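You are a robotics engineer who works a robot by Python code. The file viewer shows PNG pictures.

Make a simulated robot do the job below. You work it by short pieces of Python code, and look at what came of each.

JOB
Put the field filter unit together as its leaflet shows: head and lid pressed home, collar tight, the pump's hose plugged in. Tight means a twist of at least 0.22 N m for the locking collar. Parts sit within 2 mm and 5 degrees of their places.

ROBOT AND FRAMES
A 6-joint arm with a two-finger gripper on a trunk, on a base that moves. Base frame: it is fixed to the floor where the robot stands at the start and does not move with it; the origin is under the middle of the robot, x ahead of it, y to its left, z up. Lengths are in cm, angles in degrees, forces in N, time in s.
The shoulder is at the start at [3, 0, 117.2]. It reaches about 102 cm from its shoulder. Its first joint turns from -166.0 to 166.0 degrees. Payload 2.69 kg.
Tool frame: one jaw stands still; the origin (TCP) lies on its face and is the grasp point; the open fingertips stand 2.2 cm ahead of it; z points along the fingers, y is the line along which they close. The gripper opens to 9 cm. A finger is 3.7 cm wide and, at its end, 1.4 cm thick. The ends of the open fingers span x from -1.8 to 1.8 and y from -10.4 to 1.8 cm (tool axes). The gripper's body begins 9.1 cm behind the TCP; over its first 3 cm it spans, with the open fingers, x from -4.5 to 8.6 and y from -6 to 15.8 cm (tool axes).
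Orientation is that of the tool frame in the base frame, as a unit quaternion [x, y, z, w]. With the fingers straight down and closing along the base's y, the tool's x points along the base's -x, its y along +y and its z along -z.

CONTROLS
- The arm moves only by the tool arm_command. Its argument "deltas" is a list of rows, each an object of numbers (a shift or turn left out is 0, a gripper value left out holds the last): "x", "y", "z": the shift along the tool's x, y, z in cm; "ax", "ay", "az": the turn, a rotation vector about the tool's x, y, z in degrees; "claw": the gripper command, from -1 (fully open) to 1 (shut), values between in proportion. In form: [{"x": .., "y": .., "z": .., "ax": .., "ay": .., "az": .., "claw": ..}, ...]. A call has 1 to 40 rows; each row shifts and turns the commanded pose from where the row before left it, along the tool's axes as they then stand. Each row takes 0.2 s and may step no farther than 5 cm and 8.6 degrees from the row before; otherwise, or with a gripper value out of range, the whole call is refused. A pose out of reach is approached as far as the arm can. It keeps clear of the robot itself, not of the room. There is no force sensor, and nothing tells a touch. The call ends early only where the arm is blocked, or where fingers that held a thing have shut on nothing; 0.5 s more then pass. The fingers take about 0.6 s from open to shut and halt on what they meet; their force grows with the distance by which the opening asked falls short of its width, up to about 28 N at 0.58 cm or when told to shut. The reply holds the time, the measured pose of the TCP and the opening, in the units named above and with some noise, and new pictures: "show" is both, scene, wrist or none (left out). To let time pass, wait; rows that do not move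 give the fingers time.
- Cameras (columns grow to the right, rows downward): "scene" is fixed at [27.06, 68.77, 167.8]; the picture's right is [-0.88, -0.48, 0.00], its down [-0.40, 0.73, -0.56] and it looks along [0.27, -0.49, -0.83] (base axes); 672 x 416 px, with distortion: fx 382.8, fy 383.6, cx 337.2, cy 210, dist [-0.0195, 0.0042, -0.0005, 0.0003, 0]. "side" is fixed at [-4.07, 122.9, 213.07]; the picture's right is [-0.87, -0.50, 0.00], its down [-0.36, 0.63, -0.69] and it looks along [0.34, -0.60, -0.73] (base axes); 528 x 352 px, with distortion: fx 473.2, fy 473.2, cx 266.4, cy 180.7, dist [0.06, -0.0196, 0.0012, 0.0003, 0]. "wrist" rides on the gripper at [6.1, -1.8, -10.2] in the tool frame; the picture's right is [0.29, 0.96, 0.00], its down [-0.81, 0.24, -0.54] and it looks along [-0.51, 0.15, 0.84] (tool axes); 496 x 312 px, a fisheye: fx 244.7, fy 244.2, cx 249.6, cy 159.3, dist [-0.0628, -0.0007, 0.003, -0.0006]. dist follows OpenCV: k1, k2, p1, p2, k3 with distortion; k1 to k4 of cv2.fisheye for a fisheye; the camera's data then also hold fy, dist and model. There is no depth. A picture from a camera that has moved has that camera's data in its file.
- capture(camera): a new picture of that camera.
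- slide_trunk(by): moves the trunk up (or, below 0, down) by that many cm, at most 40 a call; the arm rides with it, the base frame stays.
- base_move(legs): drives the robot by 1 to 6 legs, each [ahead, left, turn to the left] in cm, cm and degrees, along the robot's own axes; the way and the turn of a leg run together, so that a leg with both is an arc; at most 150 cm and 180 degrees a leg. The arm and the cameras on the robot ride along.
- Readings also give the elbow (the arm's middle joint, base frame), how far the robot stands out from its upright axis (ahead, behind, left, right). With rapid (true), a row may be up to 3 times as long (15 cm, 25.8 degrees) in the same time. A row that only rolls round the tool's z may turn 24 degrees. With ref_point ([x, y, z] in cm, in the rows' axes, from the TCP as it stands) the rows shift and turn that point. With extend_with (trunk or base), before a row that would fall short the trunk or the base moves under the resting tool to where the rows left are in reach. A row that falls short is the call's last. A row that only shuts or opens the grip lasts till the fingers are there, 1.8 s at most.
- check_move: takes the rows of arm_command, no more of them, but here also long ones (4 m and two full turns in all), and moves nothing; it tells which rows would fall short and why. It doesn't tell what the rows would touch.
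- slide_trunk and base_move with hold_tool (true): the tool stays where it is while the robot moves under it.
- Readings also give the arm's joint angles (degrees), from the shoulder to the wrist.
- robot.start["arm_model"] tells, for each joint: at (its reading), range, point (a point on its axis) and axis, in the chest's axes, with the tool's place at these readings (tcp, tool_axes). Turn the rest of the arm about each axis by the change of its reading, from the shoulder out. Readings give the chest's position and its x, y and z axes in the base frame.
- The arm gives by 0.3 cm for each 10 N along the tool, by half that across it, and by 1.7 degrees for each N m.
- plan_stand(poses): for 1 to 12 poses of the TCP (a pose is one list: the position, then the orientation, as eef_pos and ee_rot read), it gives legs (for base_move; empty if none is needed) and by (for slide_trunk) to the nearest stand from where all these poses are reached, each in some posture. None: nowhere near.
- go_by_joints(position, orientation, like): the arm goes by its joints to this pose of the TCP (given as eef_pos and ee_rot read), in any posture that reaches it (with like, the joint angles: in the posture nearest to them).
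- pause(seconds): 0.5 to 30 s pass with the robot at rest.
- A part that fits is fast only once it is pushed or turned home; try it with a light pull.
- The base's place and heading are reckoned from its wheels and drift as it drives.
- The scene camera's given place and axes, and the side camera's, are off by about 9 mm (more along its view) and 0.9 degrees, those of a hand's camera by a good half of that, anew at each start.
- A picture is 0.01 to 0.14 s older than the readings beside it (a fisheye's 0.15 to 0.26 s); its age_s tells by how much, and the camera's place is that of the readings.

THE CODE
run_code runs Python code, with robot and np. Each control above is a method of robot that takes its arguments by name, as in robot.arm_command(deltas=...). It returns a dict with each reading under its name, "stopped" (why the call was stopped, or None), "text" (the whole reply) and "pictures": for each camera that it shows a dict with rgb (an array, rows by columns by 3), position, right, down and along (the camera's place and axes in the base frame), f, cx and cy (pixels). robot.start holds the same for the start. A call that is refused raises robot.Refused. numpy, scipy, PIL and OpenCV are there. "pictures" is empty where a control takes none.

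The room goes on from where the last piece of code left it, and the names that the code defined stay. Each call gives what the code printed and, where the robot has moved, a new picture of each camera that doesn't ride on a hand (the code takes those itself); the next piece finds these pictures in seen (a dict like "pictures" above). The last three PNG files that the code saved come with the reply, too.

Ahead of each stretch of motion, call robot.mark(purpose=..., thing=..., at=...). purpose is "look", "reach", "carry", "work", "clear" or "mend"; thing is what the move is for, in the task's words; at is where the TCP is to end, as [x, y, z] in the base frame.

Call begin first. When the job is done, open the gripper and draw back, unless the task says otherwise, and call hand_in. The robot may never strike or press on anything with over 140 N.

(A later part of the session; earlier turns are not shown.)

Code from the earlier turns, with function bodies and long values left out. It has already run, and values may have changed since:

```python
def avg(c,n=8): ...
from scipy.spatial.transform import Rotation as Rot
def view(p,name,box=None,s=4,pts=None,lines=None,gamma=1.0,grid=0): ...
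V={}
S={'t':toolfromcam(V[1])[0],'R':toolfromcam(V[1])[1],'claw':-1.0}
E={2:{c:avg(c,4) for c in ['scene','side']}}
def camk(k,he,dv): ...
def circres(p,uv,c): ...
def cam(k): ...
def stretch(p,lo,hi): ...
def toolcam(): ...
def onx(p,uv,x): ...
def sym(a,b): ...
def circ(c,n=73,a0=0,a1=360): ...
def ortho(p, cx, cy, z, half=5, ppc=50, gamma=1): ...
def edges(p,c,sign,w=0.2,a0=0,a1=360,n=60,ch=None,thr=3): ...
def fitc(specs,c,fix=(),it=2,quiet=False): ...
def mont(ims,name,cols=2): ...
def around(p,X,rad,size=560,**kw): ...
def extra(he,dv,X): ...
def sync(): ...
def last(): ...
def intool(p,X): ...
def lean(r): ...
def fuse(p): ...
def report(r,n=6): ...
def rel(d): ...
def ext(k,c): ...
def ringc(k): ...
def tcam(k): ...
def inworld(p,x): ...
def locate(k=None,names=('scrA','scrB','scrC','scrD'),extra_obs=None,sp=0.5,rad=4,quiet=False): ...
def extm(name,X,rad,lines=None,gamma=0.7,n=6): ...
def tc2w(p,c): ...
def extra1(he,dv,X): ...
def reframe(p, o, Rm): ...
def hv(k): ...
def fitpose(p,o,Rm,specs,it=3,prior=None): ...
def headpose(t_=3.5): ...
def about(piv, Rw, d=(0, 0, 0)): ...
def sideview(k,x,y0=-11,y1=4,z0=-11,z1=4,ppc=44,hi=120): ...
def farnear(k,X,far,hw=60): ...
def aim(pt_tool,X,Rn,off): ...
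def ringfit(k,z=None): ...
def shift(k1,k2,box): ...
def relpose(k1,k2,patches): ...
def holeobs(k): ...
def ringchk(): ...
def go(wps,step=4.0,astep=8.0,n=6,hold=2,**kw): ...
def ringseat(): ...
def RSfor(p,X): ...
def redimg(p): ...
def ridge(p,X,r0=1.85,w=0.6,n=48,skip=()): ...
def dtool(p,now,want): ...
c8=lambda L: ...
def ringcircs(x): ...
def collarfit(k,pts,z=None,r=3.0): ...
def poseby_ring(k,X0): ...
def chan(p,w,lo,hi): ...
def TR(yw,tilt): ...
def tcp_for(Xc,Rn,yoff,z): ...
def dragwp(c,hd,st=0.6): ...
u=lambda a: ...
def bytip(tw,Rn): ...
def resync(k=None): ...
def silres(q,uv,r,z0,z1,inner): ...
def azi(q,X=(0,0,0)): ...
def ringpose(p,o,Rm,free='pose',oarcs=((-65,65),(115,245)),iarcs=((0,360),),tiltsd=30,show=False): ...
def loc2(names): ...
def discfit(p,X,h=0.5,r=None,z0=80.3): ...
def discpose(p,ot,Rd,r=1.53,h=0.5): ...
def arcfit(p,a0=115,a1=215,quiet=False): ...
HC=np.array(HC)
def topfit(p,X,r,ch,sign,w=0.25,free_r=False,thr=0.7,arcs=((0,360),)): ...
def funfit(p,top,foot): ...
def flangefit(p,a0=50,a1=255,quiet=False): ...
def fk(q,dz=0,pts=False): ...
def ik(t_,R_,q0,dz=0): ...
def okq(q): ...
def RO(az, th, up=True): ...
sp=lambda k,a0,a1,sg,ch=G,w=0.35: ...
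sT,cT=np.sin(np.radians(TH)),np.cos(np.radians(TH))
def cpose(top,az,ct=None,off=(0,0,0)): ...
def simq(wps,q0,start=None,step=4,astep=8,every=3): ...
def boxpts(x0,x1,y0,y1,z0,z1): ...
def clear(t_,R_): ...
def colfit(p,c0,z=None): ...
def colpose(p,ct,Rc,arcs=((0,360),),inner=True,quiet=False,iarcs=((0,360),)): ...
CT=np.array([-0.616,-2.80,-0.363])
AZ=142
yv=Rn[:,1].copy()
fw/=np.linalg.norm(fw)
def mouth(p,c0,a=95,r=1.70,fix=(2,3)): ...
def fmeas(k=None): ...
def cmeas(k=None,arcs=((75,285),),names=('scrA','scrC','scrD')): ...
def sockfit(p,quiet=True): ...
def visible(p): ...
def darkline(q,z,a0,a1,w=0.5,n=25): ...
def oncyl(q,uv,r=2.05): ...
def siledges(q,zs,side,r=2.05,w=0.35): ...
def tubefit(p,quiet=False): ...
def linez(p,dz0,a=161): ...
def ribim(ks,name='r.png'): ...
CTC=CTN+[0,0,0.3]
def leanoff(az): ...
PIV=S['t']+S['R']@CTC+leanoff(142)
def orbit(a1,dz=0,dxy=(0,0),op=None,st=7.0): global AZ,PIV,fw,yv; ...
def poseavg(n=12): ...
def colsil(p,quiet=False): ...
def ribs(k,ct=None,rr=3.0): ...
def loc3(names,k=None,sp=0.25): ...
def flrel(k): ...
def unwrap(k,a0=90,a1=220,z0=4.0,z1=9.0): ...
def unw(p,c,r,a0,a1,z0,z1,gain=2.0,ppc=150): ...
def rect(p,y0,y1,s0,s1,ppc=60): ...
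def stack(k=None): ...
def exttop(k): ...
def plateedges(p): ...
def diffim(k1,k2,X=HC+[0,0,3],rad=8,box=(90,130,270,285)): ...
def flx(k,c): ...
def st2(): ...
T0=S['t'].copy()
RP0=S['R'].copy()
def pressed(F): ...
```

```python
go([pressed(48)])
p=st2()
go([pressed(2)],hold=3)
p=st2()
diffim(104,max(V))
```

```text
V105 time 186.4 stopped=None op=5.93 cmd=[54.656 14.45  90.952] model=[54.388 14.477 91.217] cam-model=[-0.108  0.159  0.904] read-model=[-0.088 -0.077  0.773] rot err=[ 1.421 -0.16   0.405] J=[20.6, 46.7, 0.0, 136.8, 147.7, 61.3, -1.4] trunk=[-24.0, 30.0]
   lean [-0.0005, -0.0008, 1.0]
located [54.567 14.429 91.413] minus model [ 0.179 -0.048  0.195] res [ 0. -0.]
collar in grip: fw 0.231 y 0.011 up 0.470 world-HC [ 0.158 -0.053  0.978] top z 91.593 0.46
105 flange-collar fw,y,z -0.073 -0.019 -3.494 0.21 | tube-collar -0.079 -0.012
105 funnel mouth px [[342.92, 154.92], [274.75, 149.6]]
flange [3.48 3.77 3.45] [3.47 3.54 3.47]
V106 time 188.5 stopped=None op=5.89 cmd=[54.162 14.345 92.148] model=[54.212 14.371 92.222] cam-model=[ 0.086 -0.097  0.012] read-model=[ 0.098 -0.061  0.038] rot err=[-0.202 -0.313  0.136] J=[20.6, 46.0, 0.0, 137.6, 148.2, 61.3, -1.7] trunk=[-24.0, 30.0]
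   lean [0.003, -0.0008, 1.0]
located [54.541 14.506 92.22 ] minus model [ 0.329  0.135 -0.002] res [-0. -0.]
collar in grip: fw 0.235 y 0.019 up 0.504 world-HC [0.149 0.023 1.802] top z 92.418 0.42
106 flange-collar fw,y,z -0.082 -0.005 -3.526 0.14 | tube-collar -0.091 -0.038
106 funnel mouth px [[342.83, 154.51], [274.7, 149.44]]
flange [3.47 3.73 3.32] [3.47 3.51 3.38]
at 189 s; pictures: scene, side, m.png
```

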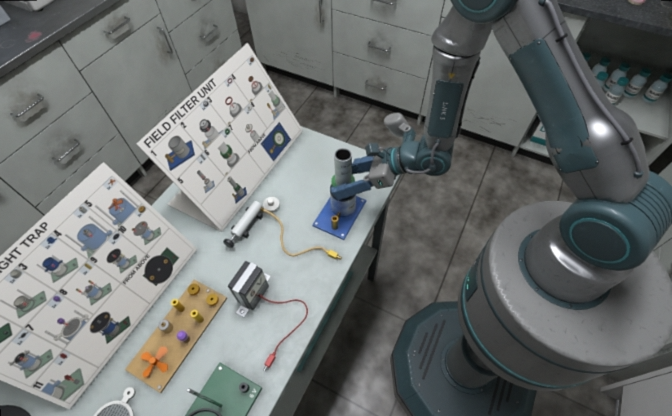

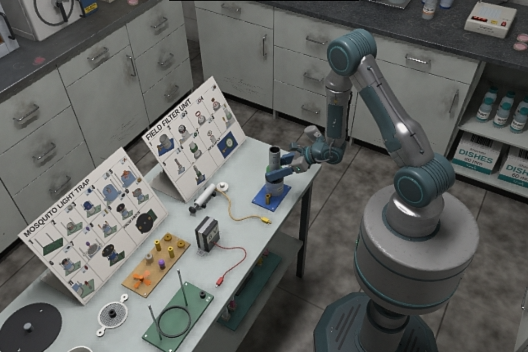

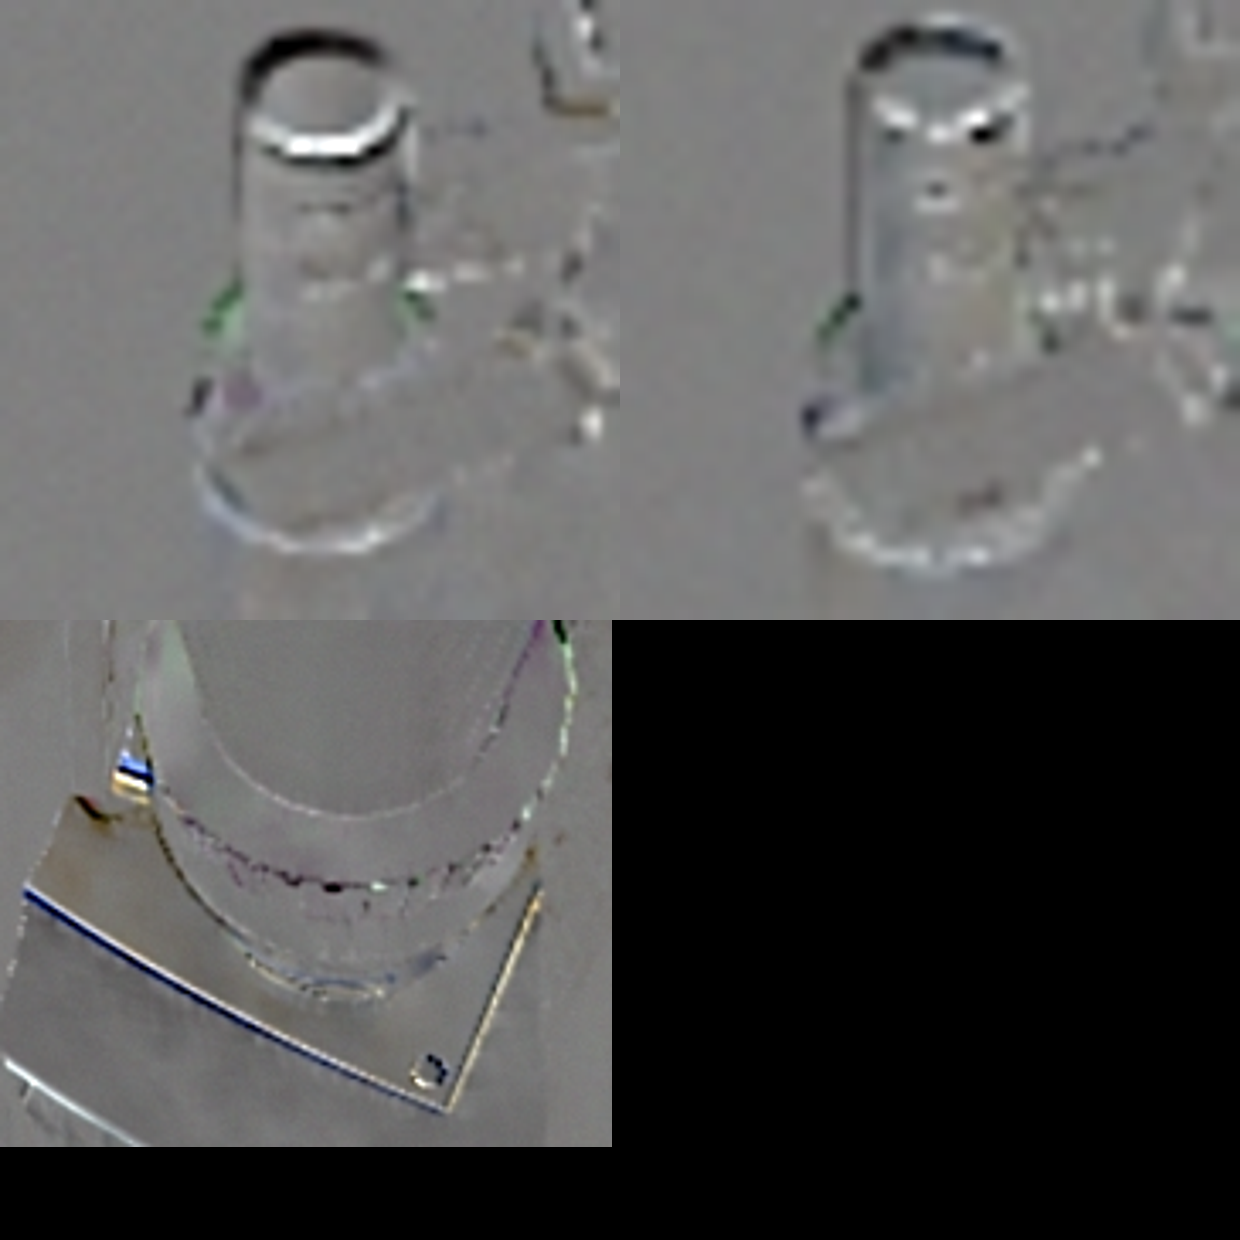

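```python
robot.mark(purpose='mend',thing='head',at=list(T0+[0,0,-1.4]))
go([(T0+[0,0,-0.2],RP0,5.8,0.2),(T0+[0,0,-0.25],RP0),(T0+0.08*fw+[0,0,-0.8],RP0,None,0.15)])
p=st2()
go([(T0+0.27*fw+[0,0,-1.45],RP0,None,0.2)])
p=st2(); view(p,'w.png',s=2.6,gamma=0.8)
```

```text
V107 time 190.4 stopped=None op=5.98 cmd=[54.218 14.357 91.4  ] model=[54.177 14.384 91.528] cam-model=[-0.022 -0.018  0.166] read-model=[ 0.123 -0.204  0.302] rot err=[ 0.652 -0.194  0.28 ] J=[20.9, 46.9, 0.0, 137.1, 147.4, 61.7, -1.2] trunk=[-24.0, 30.0]
   lean [0.002, -0.0008, 1.0]
located [54.532 14.438 91.569] minus model [0.356 0.054 0.041] res [ 0. -0.]
collar in grip: fw 0.035 y 0.054 up 0.467 world-HC [-0.053 -0.127  1.153] top z 91.768 2.15
107 flange-collar fw,y,z 0.142 -0.094 -3.459 0.34 | tube-collar 0.152 -0.067
107 funnel mouth px [[342.95, 154.93], [274.83, 149.57]]
flange [3.48 3.83 3.47] [3.49 3.59 3.47]
V108 time 191.7 stopped=None op=6.04 cmd=[54.404 14.396 90.75 ] model=[54.264 14.433 90.939] cam-model=[ 0.037 -0.085  0.34 ] read-model=[ 0.096 -0.023  0.281] rot err=[ 0.567 -0.442  0.352] J=[20.8, 47.9, 0.0, 136.5, 147.4, 62.1, -1.4] trunk=[-24.0, 30.0]
   lean [0.0009, -0.0007, 1.0]
located [54.561 14.464 91.013] minus model [0.298 0.031 0.074] res [ 0. -0.]
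collar in grip: fw -0.004 y 0.058 up 0.386 world-HC [-0.063 -0.112  0.507] top z 91.122 1.4
108 flange-collar fw,y,z 0.009 -0.071 -5.589 1.24 | tube-collar -2.839 1.097
108 funnel mouth px [[342.93, 154.94], [274.76, 149.58]]
flange [3.48 4.1  3.52] [3.5  3.68 3.5 ]
at 192 s; pictures: scene, side, w.png
```

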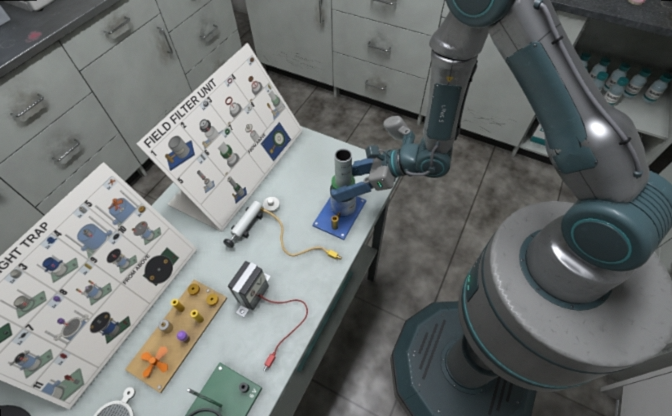

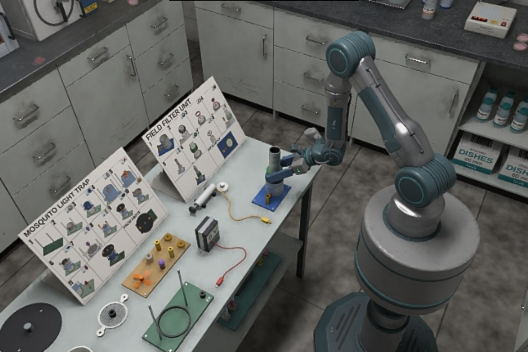

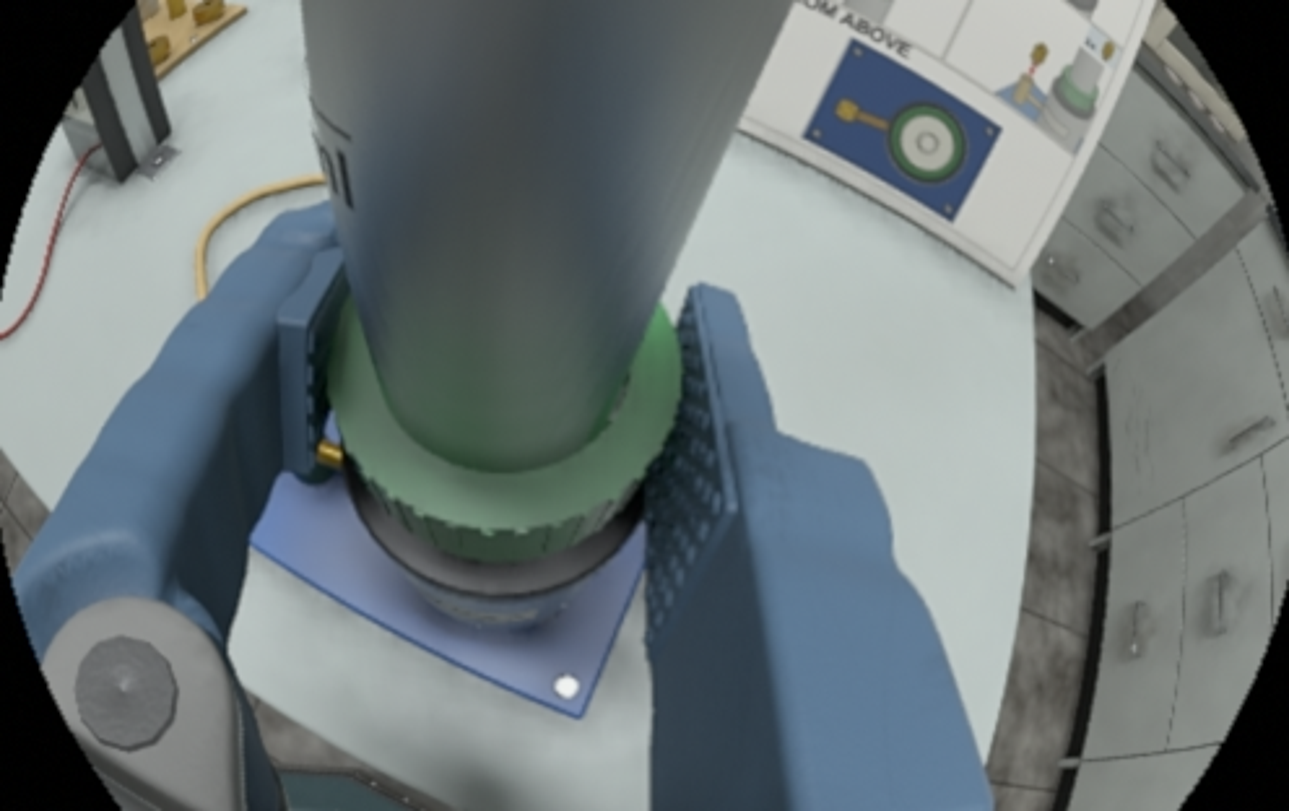

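```python
UPV=np.array([sT,0,-cT]); FWV=np.array([cT,0,sT])
CTN=CT+0.2*FWV+1.25*UPV
p=loc3(('scrA',),sp=0.5); stack(); o=colsil(p,True); print('corner rel collar top',inworld(p,[-1.55,0.05,1.93])-o)
go([(T0+0.42*fw+[0,0,-1.95],RP0,None,0.2)])
CTN=CT+0.2*FWV+1.4*UPV
p=st2(); view(p,'w.png',s=2.6,gamma=0.8); o=colsil(p,True); print('corner rel collar top',inworld(p,[-1.55,0.05,1.93])-o)
extm('e.png',HC+[0,0,1],7,gamma=0.55)
```

```text
located [54.563 14.465 91.013] minus model [0.299 0.032 0.074] res [ 0. -0.]
collar in grip: fw 0.216 y -0.023 up 1.275 world-HC [ 0.118 -0.008  1.402] top z 92.017 0.31
108 flange-collar fw,y,z -0.062 -0.008 -3.596 0.24 | tube-collar -3.037 1.158
corner rel collar top [ 1.852 -2.463 -3.335]
V109 time 192.8 stopped=None op=6.04 cmd=[54.551 14.427 90.25 ] model=[54.321 14.473 90.495] cam-model=[-0.092 -0.102  0.86 ] read-model=[ 0.029 -0.063  0.695] rot err=[ 0.673 -0.6    0.294] J=[20.8, 48.2, 0.0, 136.4, 147.7, 62.5, -1.5] trunk=[-24.0, 30.0]
   lean [-0.0001, -0.0006, 1.0]
located [54.579 14.438 90.678] minus model [ 0.258 -0.035  0.184] res [ 0. -0.]
collar in grip: fw 0.228 y -0.020 up 1.296 world-HC [ 0.146 -0.037  1.091] top z 91.706 0.32
109 flange-collar fw,y,z -0.072 -0.013 -3.616 0.18 | tube-collar -0.099 4.823
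109 funnel mouth px [[342.93, 154.92], [274.77, 149.53]]
flange [3.48 4.1  3.53] [3.5  3.62 3.5 ]
corner rel collar top [ 1.847 -2.458 -3.356]
at 193 s; pictures: scene, side, w.png, e.png
```

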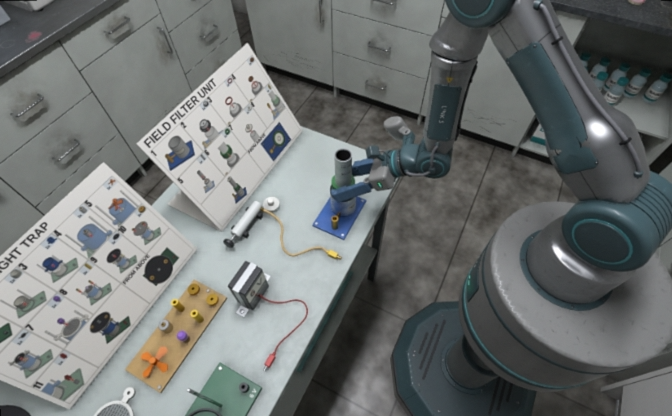

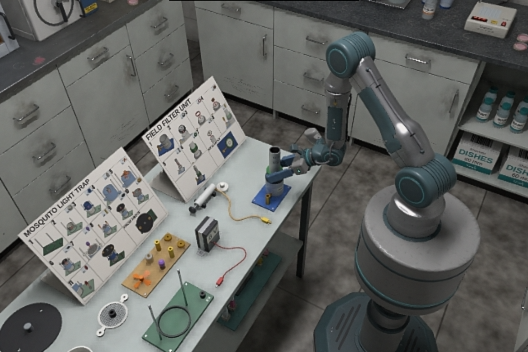

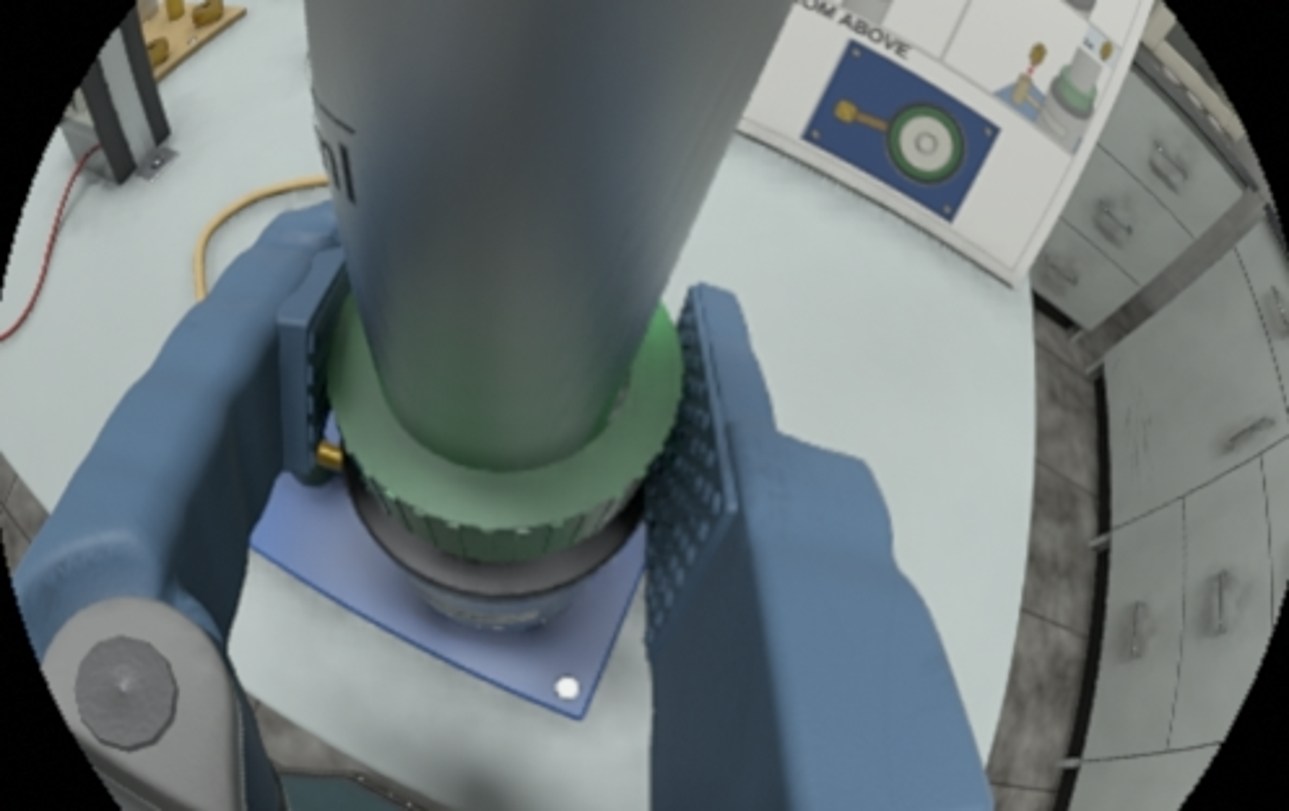

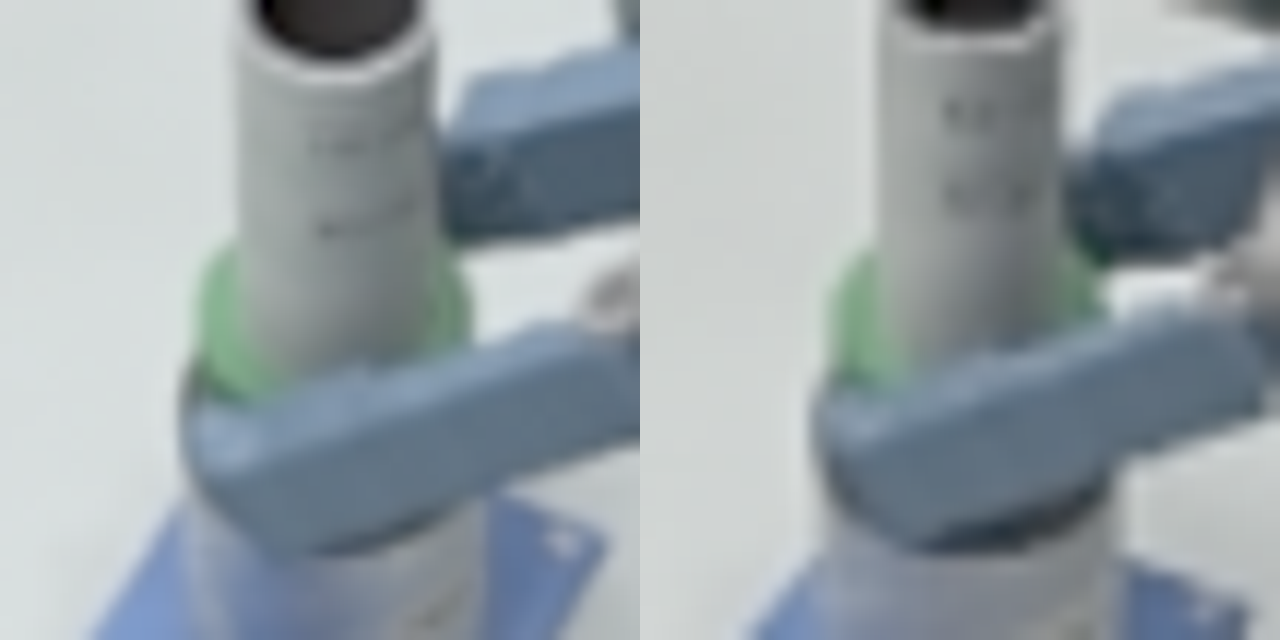

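```python
robot.mark(purpose='work',thing='head',at=list(T0+[0,0,-0.72]))
go([(T0+[0,0,-0.98],RP0,None,0.3),(T0+[0,0,-0.72],RP0,None,0.09)],hold=3)
p=st2(); diffim(109,max(V))
```

```text
V110 time 194.9 stopped=None op=6.04 cmd=[54.14 14.34 91.48] model=[54.245 14.394 91.524] cam-model=[0.037 0.11  0.01 ] read-model=[ 0.075  0.016 -0.264] rot err=[-0.085 -0.233  0.229] J=[20.7, 47.4, 0.0, 137.2, 148.3, 62.1, -2.3] trunk=[-24.0, 30.0]
   lean [0.0036, -0.0005, 1.0]
located [54.494 14.504 91.526] minus model [0.249 0.11  0.002] res [ 0. -0.]
collar in grip: fw 0.238 y -0.007 up 1.278 world-HC [0.083 0.033 1.892] top z 92.507 0.3
110 flange-collar fw,y,z -0.064 -0.015 -3.607 0.19 | tube-collar -0.103 -0.008
110 funnel mouth px [[342.95, 154.91], [274.8, 149.52]]
flange [3.48 4.1  3.53] [3.5  3.63 3.5 ]
at 195 s; pictures: scene, side, m.png
```

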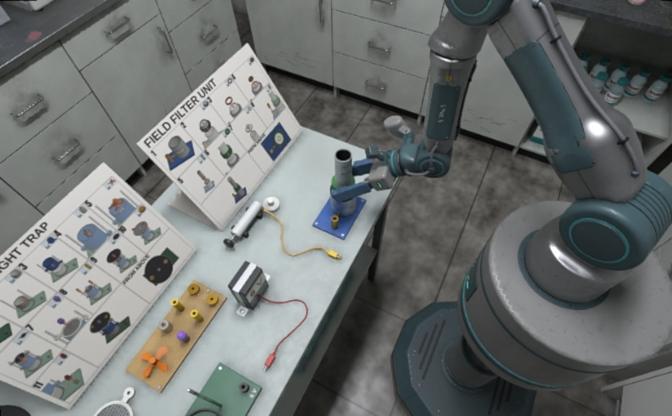

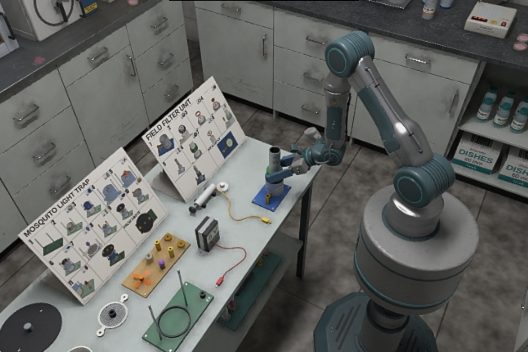

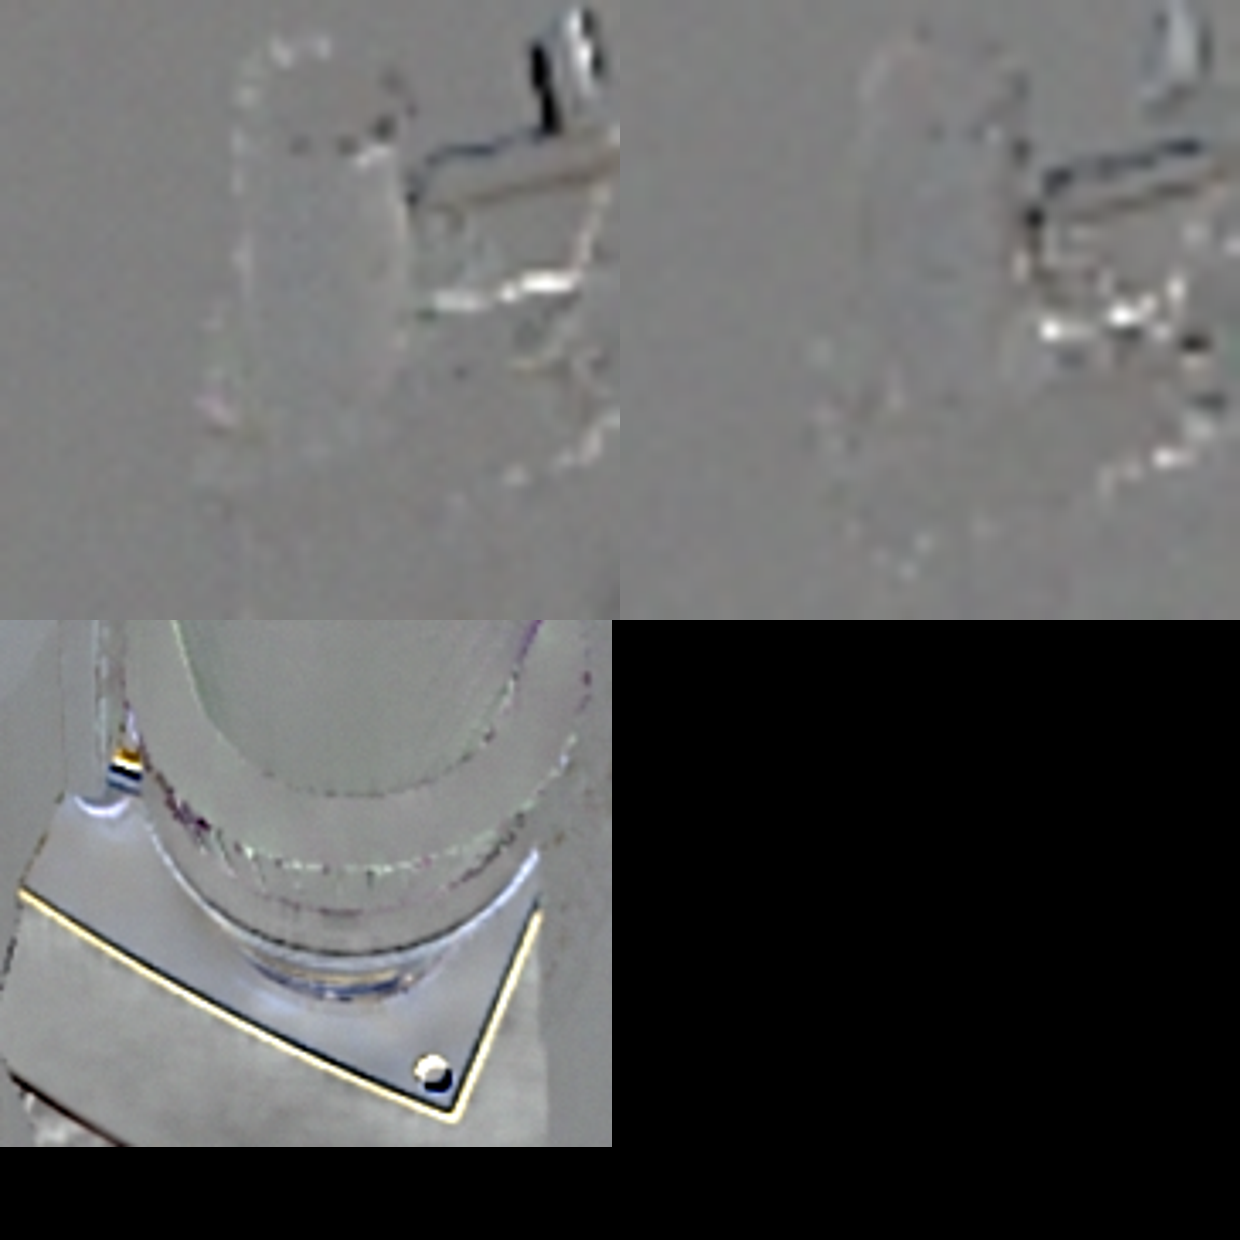

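```python
CTC0=CTC.copy(); CTC=CTC0+[0,-0.35,0]; PIV[2]=91.97; CTN=CT+0.1*FWV+0.1*UPV
t1,R1=cpose(PIV-leanoff(AZ),AZ,CTC)
robot.mark(purpose='reach',thing='locking collar',at=list(cpose(PIV,72,CTC0)[0]))
t=S['t'].copy()
go([(t+[0,0,-0.15],None,6.8),(t+[0,0,-0.15],None),(t+0.25*yv,None),(t1,R1,None,0.6)],hold=0)
orbit(72,st=8.0)
CTN=CT+0.1*FWV+0.1*UPV+[0,-0.35,0]
p=last(); colsil(p); view(p,'w.png',s=2.6,gamma=0.8)
k=max(V); E[k]={c:avg(c,6) for c in ['scene','side']}; exttop(k)
```

```text
V111 time 196.3 stopped=None op=6.84 cmd=[54.422 14.083 92.452] model=[54.445 14.118 92.543] cam-model=[ 0.206 -0.04   0.024] read-model=[ 0.215 -0.038 -0.033] rot err=[ 0.098 -0.202  0.13 ] J=[20.5, 44.9, 0.0, 137.2, 148.1, 59.1, -1.3] trunk=[-24.0, 30.0]
   lean [0.0027, -0.0007, 1.0]
V112 time 203.4 stopped=None op=6.84 cmd=[50.295 17.659 92.452] model=[50.391 17.823 92.51 ] cam-model=[ 0.124 -0.038  0.055] read-model=[-0.031 -0.123 -0.2  ] rot err=[-0.031 -0.099  0.328] J=[-15.6, 54.3, 0.0, 99.8, -47.1, 73.0, -22.2] trunk=[-24.0, 30.0]
   lean [0.0035, 0.0007, 1.0]
collar in grip: fw 0.218 y -0.226 up 0.044 world-HC [0.02  0.185 1.637] top z 92.252 0.46
112 funnel mouth px [[341.79, 152.57], [274.64, 149.93]]
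at 203 s; pictures: scene, side, w.png
```

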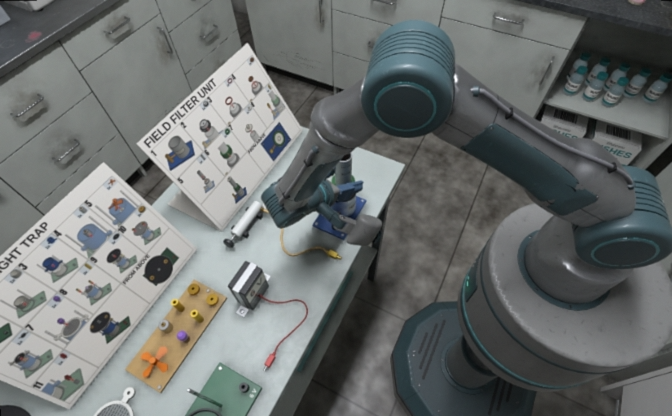

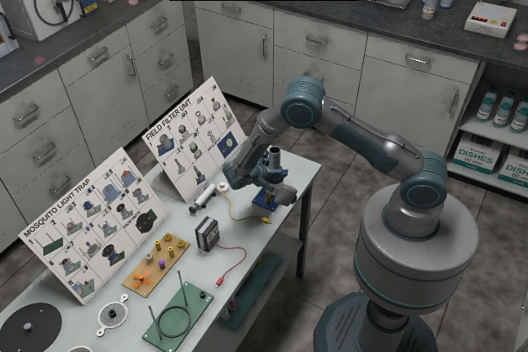

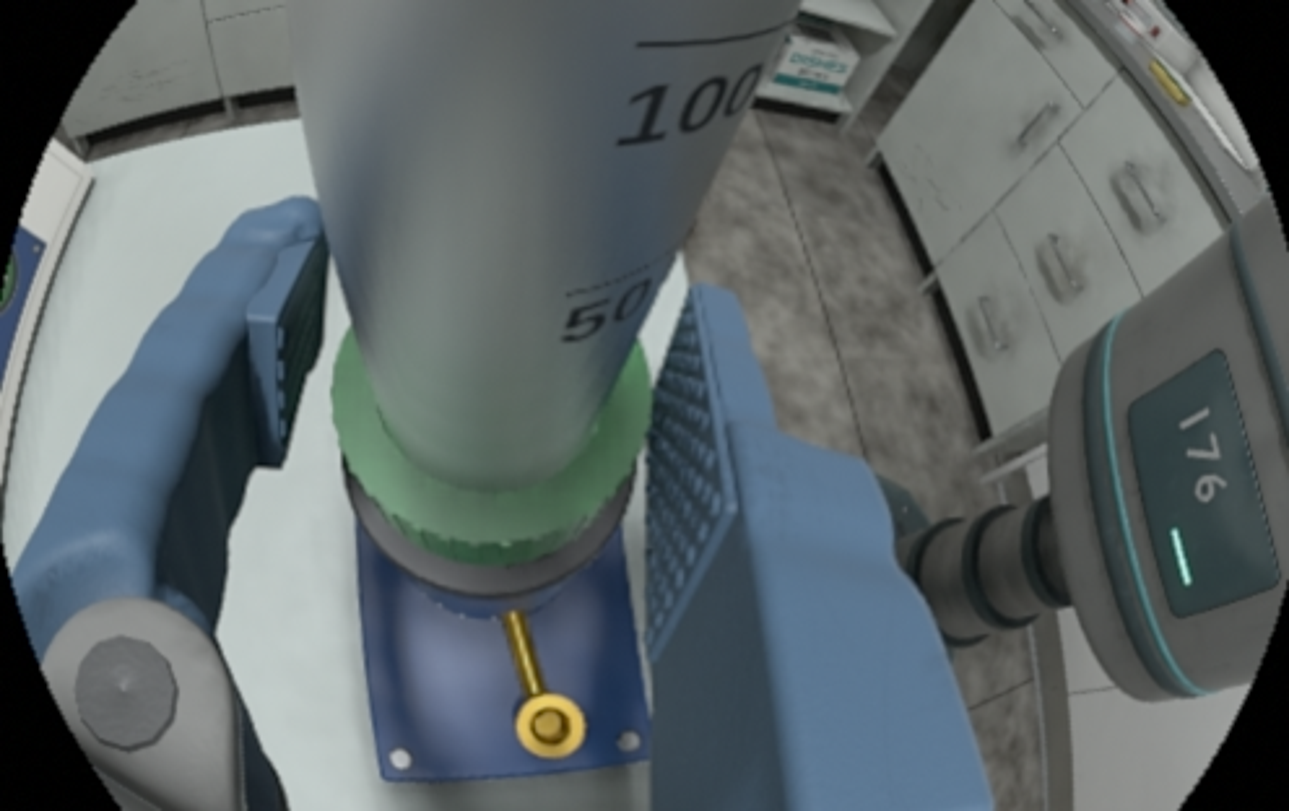

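```python
mont([unwrap(85),unwrap(112,50,180)],'m.png'); stack(112)
CTC=CTC0+[0,-0.14,0]; CTN=CT+0.2*FWV+0.05*UPV
t1,R1=cpose(PIV-leanoff(AZ),AZ,CTC)
go([(t1,R1,6.2),(t1,R1),(t1,R1,5.72),(t1,R1)])
stack()
robot.mark(purpose='work',thing='locking collar',at=list(cpose(PIV,-60,CTC0)[0]))
orbit(37,-0.06)
p=last(); stack(); view(p,'w.png',s=2.6,gamma=0.9); k=max(V); ribim([112,k-1,k])
E[k]={c:avg(c,6) for c in ['scene','side']}; exttop(k)
```

```text
collar in grip: fw 0.218 y -0.226 up 0.044 world-HC [0.02  0.185 1.637] top z 92.252 0.46
112 flange-collar fw,y,z -0.054 -0.016 -3.585 0.18 | tube-collar -0.085 0.054
V113 time 204.8 stopped=None op=5.93 cmd=[50.494 17.594 92.452] model=[50.581 17.75  92.515] cam-model=[ 0.078 -0.149  0.069] read-model=[-0.021 -0.18  -0.055] rot err=[-0.121 -0.083  0.287] J=[-15.4, 54.5, 0.0, 99.3, -47.2, 73.3, -22.5] trunk=[-24.0, 30.0]
   lean [0.0034, 0.0006, 1.0]
collar in grip: fw 0.027 y 0.018 up 0.052 world-HC [0.026 0.342 1.652] top z 92.267 0.51
113 flange-collar fw,y,z -0.059 -0.022 -3.497 0.21 | tube-collar 0.064 -0.062
V114 time 206.3 stopped=None op=5.93 cmd=[51.354 19.189 92.392] model=[51.496 19.299 92.421] cam-model=[ 0.024 -0.11   0.203] read-model=[-0.146 -0.049 -0.051] rot err=[-0.059  0.146  0.314] J=[-8.4, 62.8, 0.0, 77.9, -23.9, 92.4, -17.7] trunk=[-24.0, 30.0]
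   lean [0.004, 0.0001, 1.0]
collar in grip: fw 0.062 y 0.003 up 0.046 world-HC [0.248 0.287 1.57 ] top z 92.185 0.46
114 flange-collar fw,y,z -0.07 -0.008 -3.455 0.14 | tube-collar -0.111 0.108
V112 rib phase 9.1 amp 2.9; collar in grip: fw 0.218 y -0.227 up 0.045 world-HC [0.021 0.184 1.638] top z 92.253 0.46
V113 rib phase 8.9 amp 2.5; collar in grip: fw 0.027 y 0.018 up 0.052 world-HC [0.026 0.342 1.652] top z 92.267 0.51
V114 rib phase 9.4 amp 2.6; collar in grip: fw 0.062 y 0.003 up 0.046 world-HC [0.248 0.287 1.57 ] top z 92.185 0.46
114 funnel mouth px [[342.88, 155.19], [274.53, 149.95]]
at 206 s; pictures: scene, side, m.png, w.png, r.png
```

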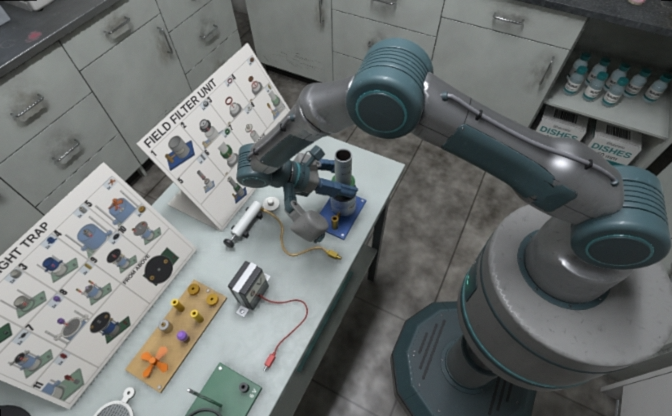

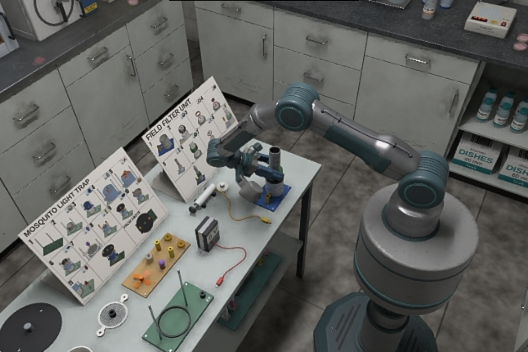

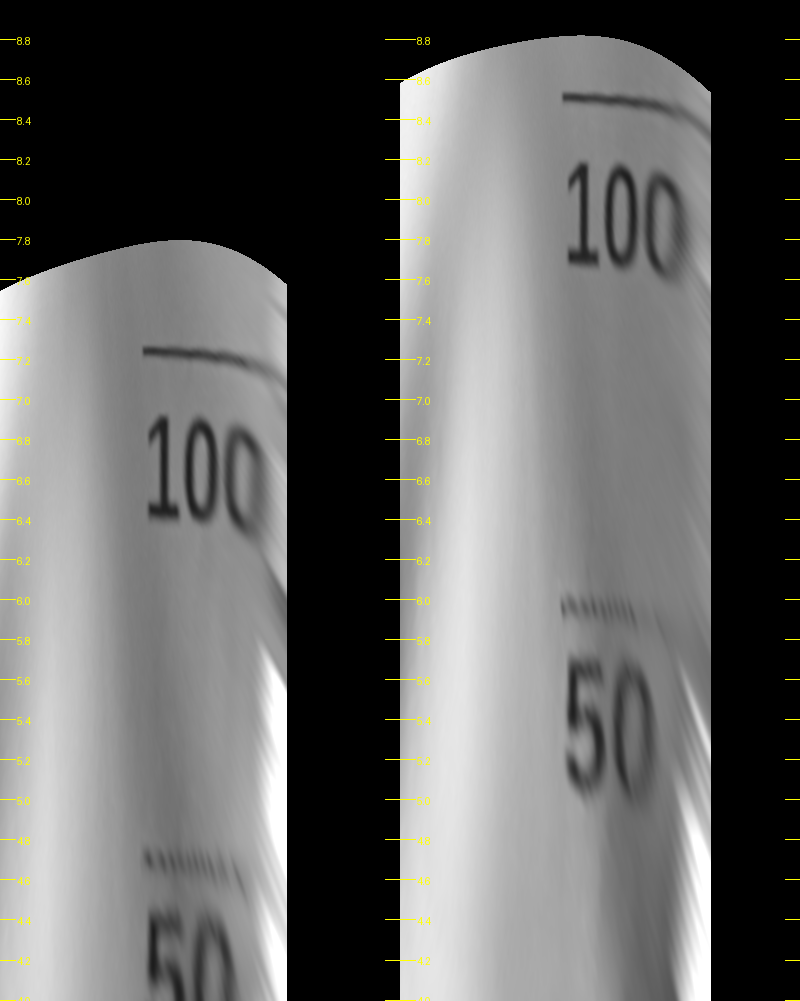

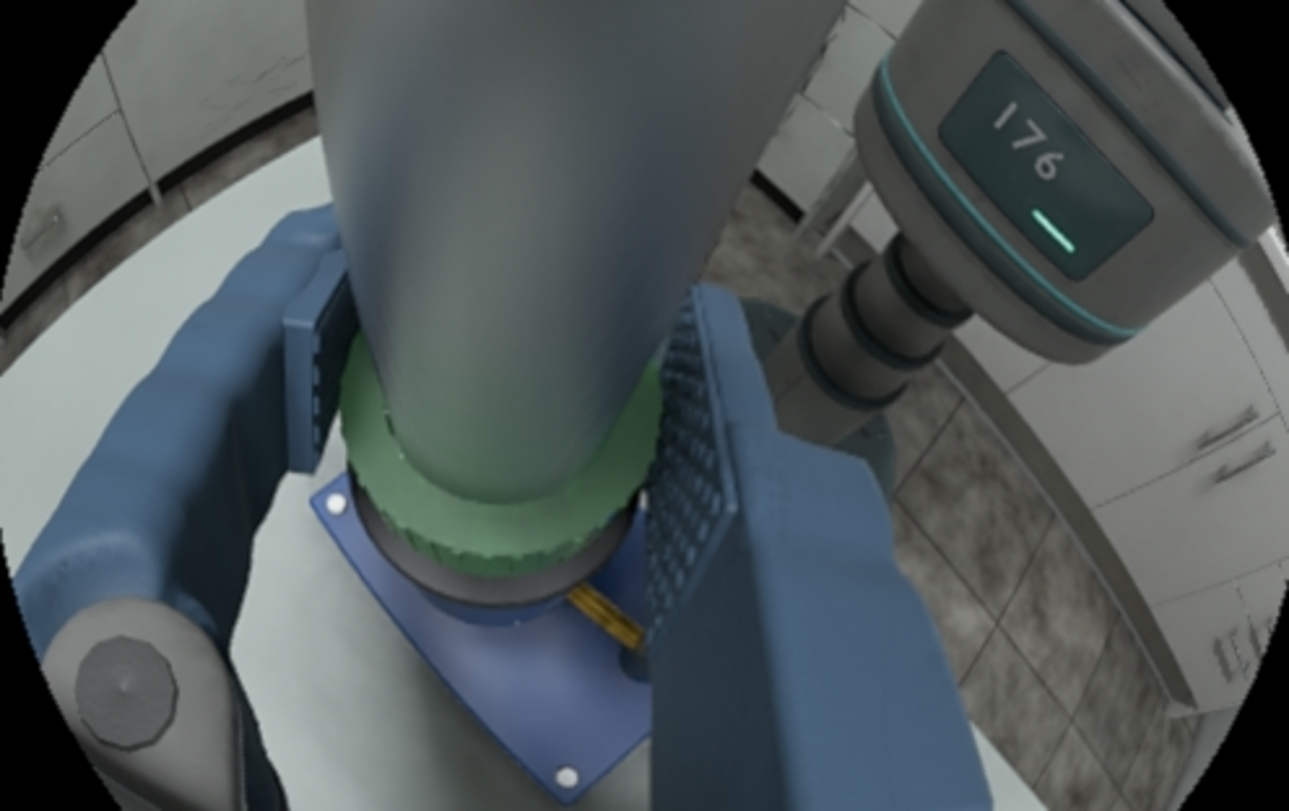

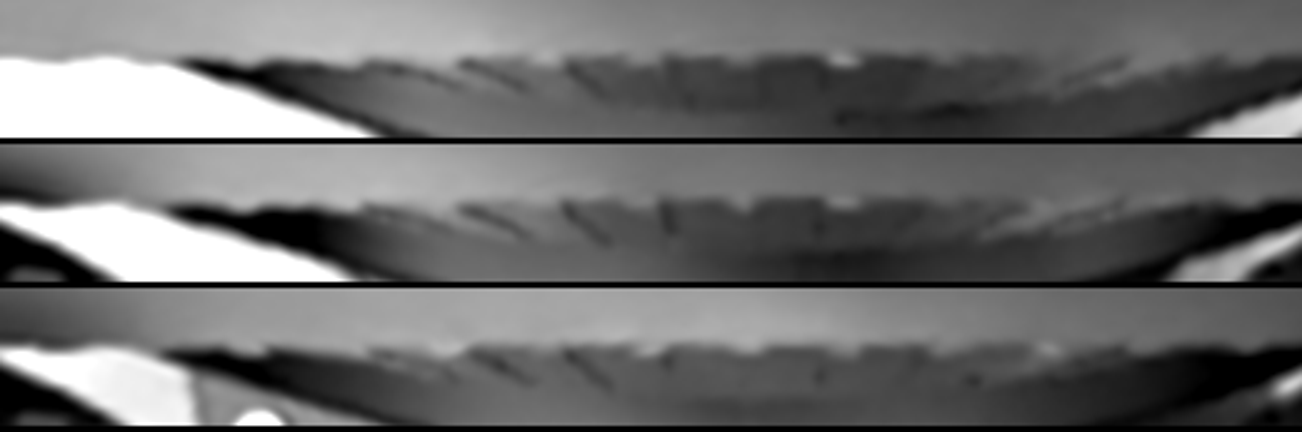

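```python
def step(a,dz,**kw):
    orbit(a,dz,**kw); p=last(); k=max(V); stack(); view(p,'w.png',s=2.0,gamma=0.9); ribim([k-1,k])
    E[k]={c:avg(c,6) for c in ['scene','side']}; exttop(k)
CTC=CTC0+[0,-0.03,0]
step(-8,-0.04)
```

```text
V115 time 208.2 stopped=None op=5.87 cmd=[53.464 19.964 92.352] model=[53.569 20.082 92.401] cam-model=[ 0.036 -0.097  0.31 ] read-model=[-0.029 -0.132  0.009] rot err=[0.193 0.15  0.138] J=[3.8, 69.9, 0.0, 61.4, 3.7, 105.6, 3.0] trunk=[-24.0, 30.0]
   lean [0.0036, 0.0002, 1.0]
collar in grip: fw 0.090 y 0.051 up -0.225 world-HC [0.336 0.152 1.293] top z 91.908 1.01
115 flange-collar fw,y,z -0.018 -0.055 -3.347 0.14 | tube-collar -0.117 0.02
V114 rib phase 9.4 amp 2.6; collar in grip: fw 0.062 y 0.003 up 0.046 world-HC [0.248 0.287 1.57 ] top z 92.185 0.46
V115 rib phase 8.9 amp 1.9; collar in grip: fw 0.090 y 0.051 up -0.225 world-HC [0.336 0.152 1.293] top z 91.908 1.01
115 funnel mouth px [[341.44, 155.15], [273.77, 149.54]]
at 208 s; pictures: scene, side, w.png, r.png
```

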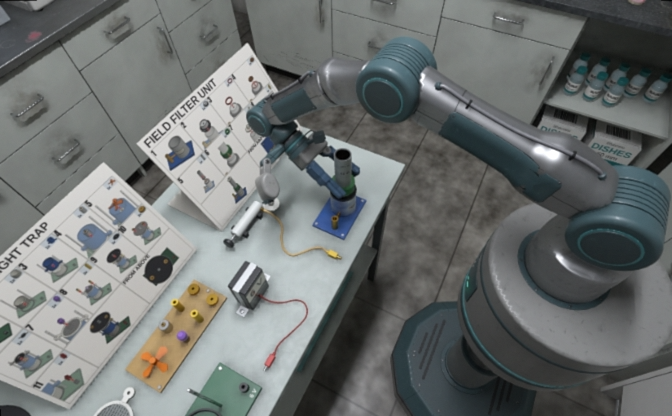

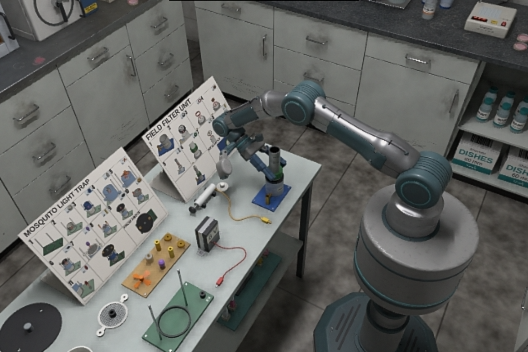

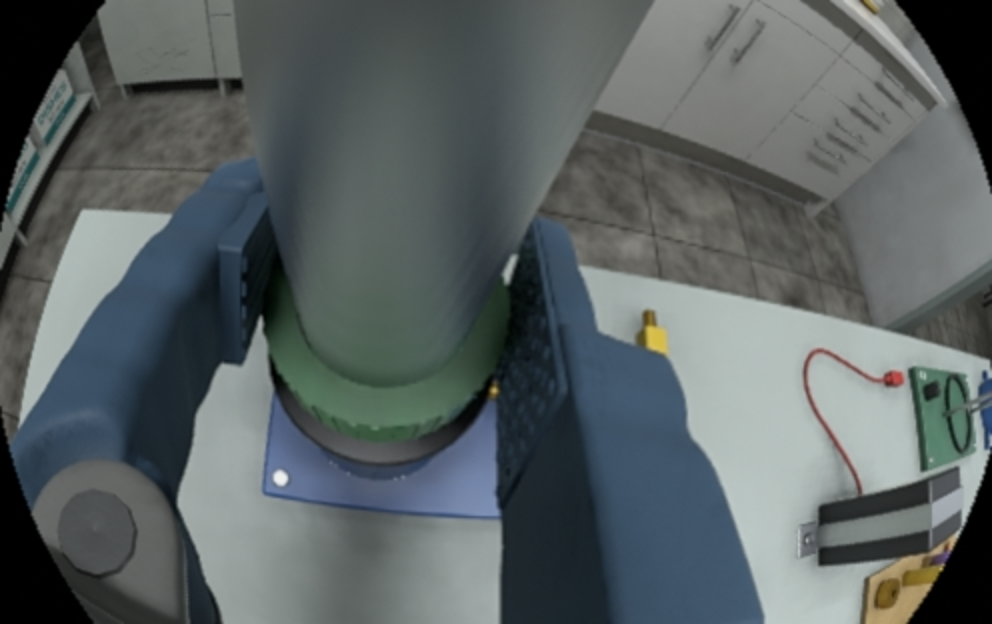

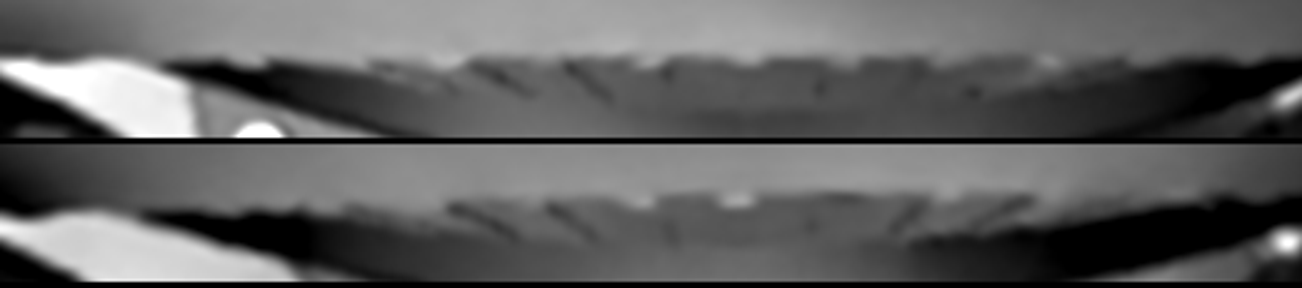

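```python
def exshow(ks,name='e.png'):
    mont([around(ext(k,c),HC+[0,0,5],7.5,size=420,gamma=0.7) for c in('scene','side') for k in ks],name,cols=len(ks))
exshow([110,114,115])
```

```text
at 208 s; pictures: e.png
```

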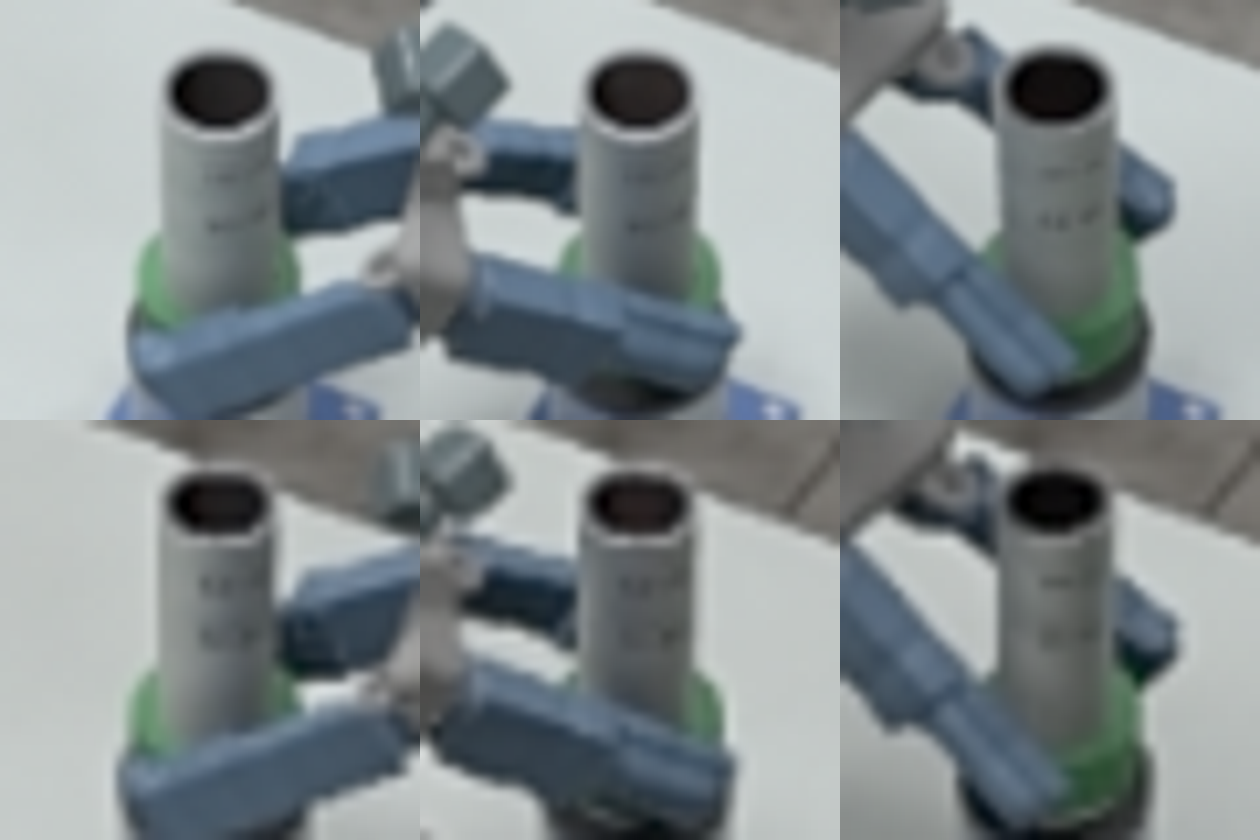

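```python
step(-53,-0.05); exshow([110,115,116])
```

```text
V116 time 210.3 stopped=None op=5.87 cmd=[55.48  19.14  92.302] model=[55.567 19.176 92.358] cam-model=[ 0.158 -0.29   0.32 ] read-model=[ 0.123 -0.266  0.212] rot err=[-0.017  0.021  0.106] J=[16.1, 65.7, 0.0, 71.0, 30.3, 93.6, 24.2] trunk=[-24.0, 30.0]
   lean [0.0034, -0.0007, 1.0]
collar in grip: fw 0.152 y 0.012 up 0.037 world-HC [ 0.262 -0.068  1.526] top z 92.141 0.47
116 flange-collar fw,y,z -0.018 -0.05 -3.444 0.12 | tube-collar -2.916 0.119
V115 rib phase 8.9 amp 1.9; collar in grip: fw 0.090 y 0.051 up -0.225 world-HC [0.336 0.152 1.293] top z 91.908 1.01
V116 rib phase 8.5 amp 3.6; collar in grip: fw 0.152 y 0.012 up 0.037 world-HC [ 0.262 -0.068  1.526] top z 92.141 0.47
116 funnel mouth px [[342.41, 153.59], [274.18, 148.92]]
at 210 s; pictures: scene, side, w.png, r.png, e.png
```

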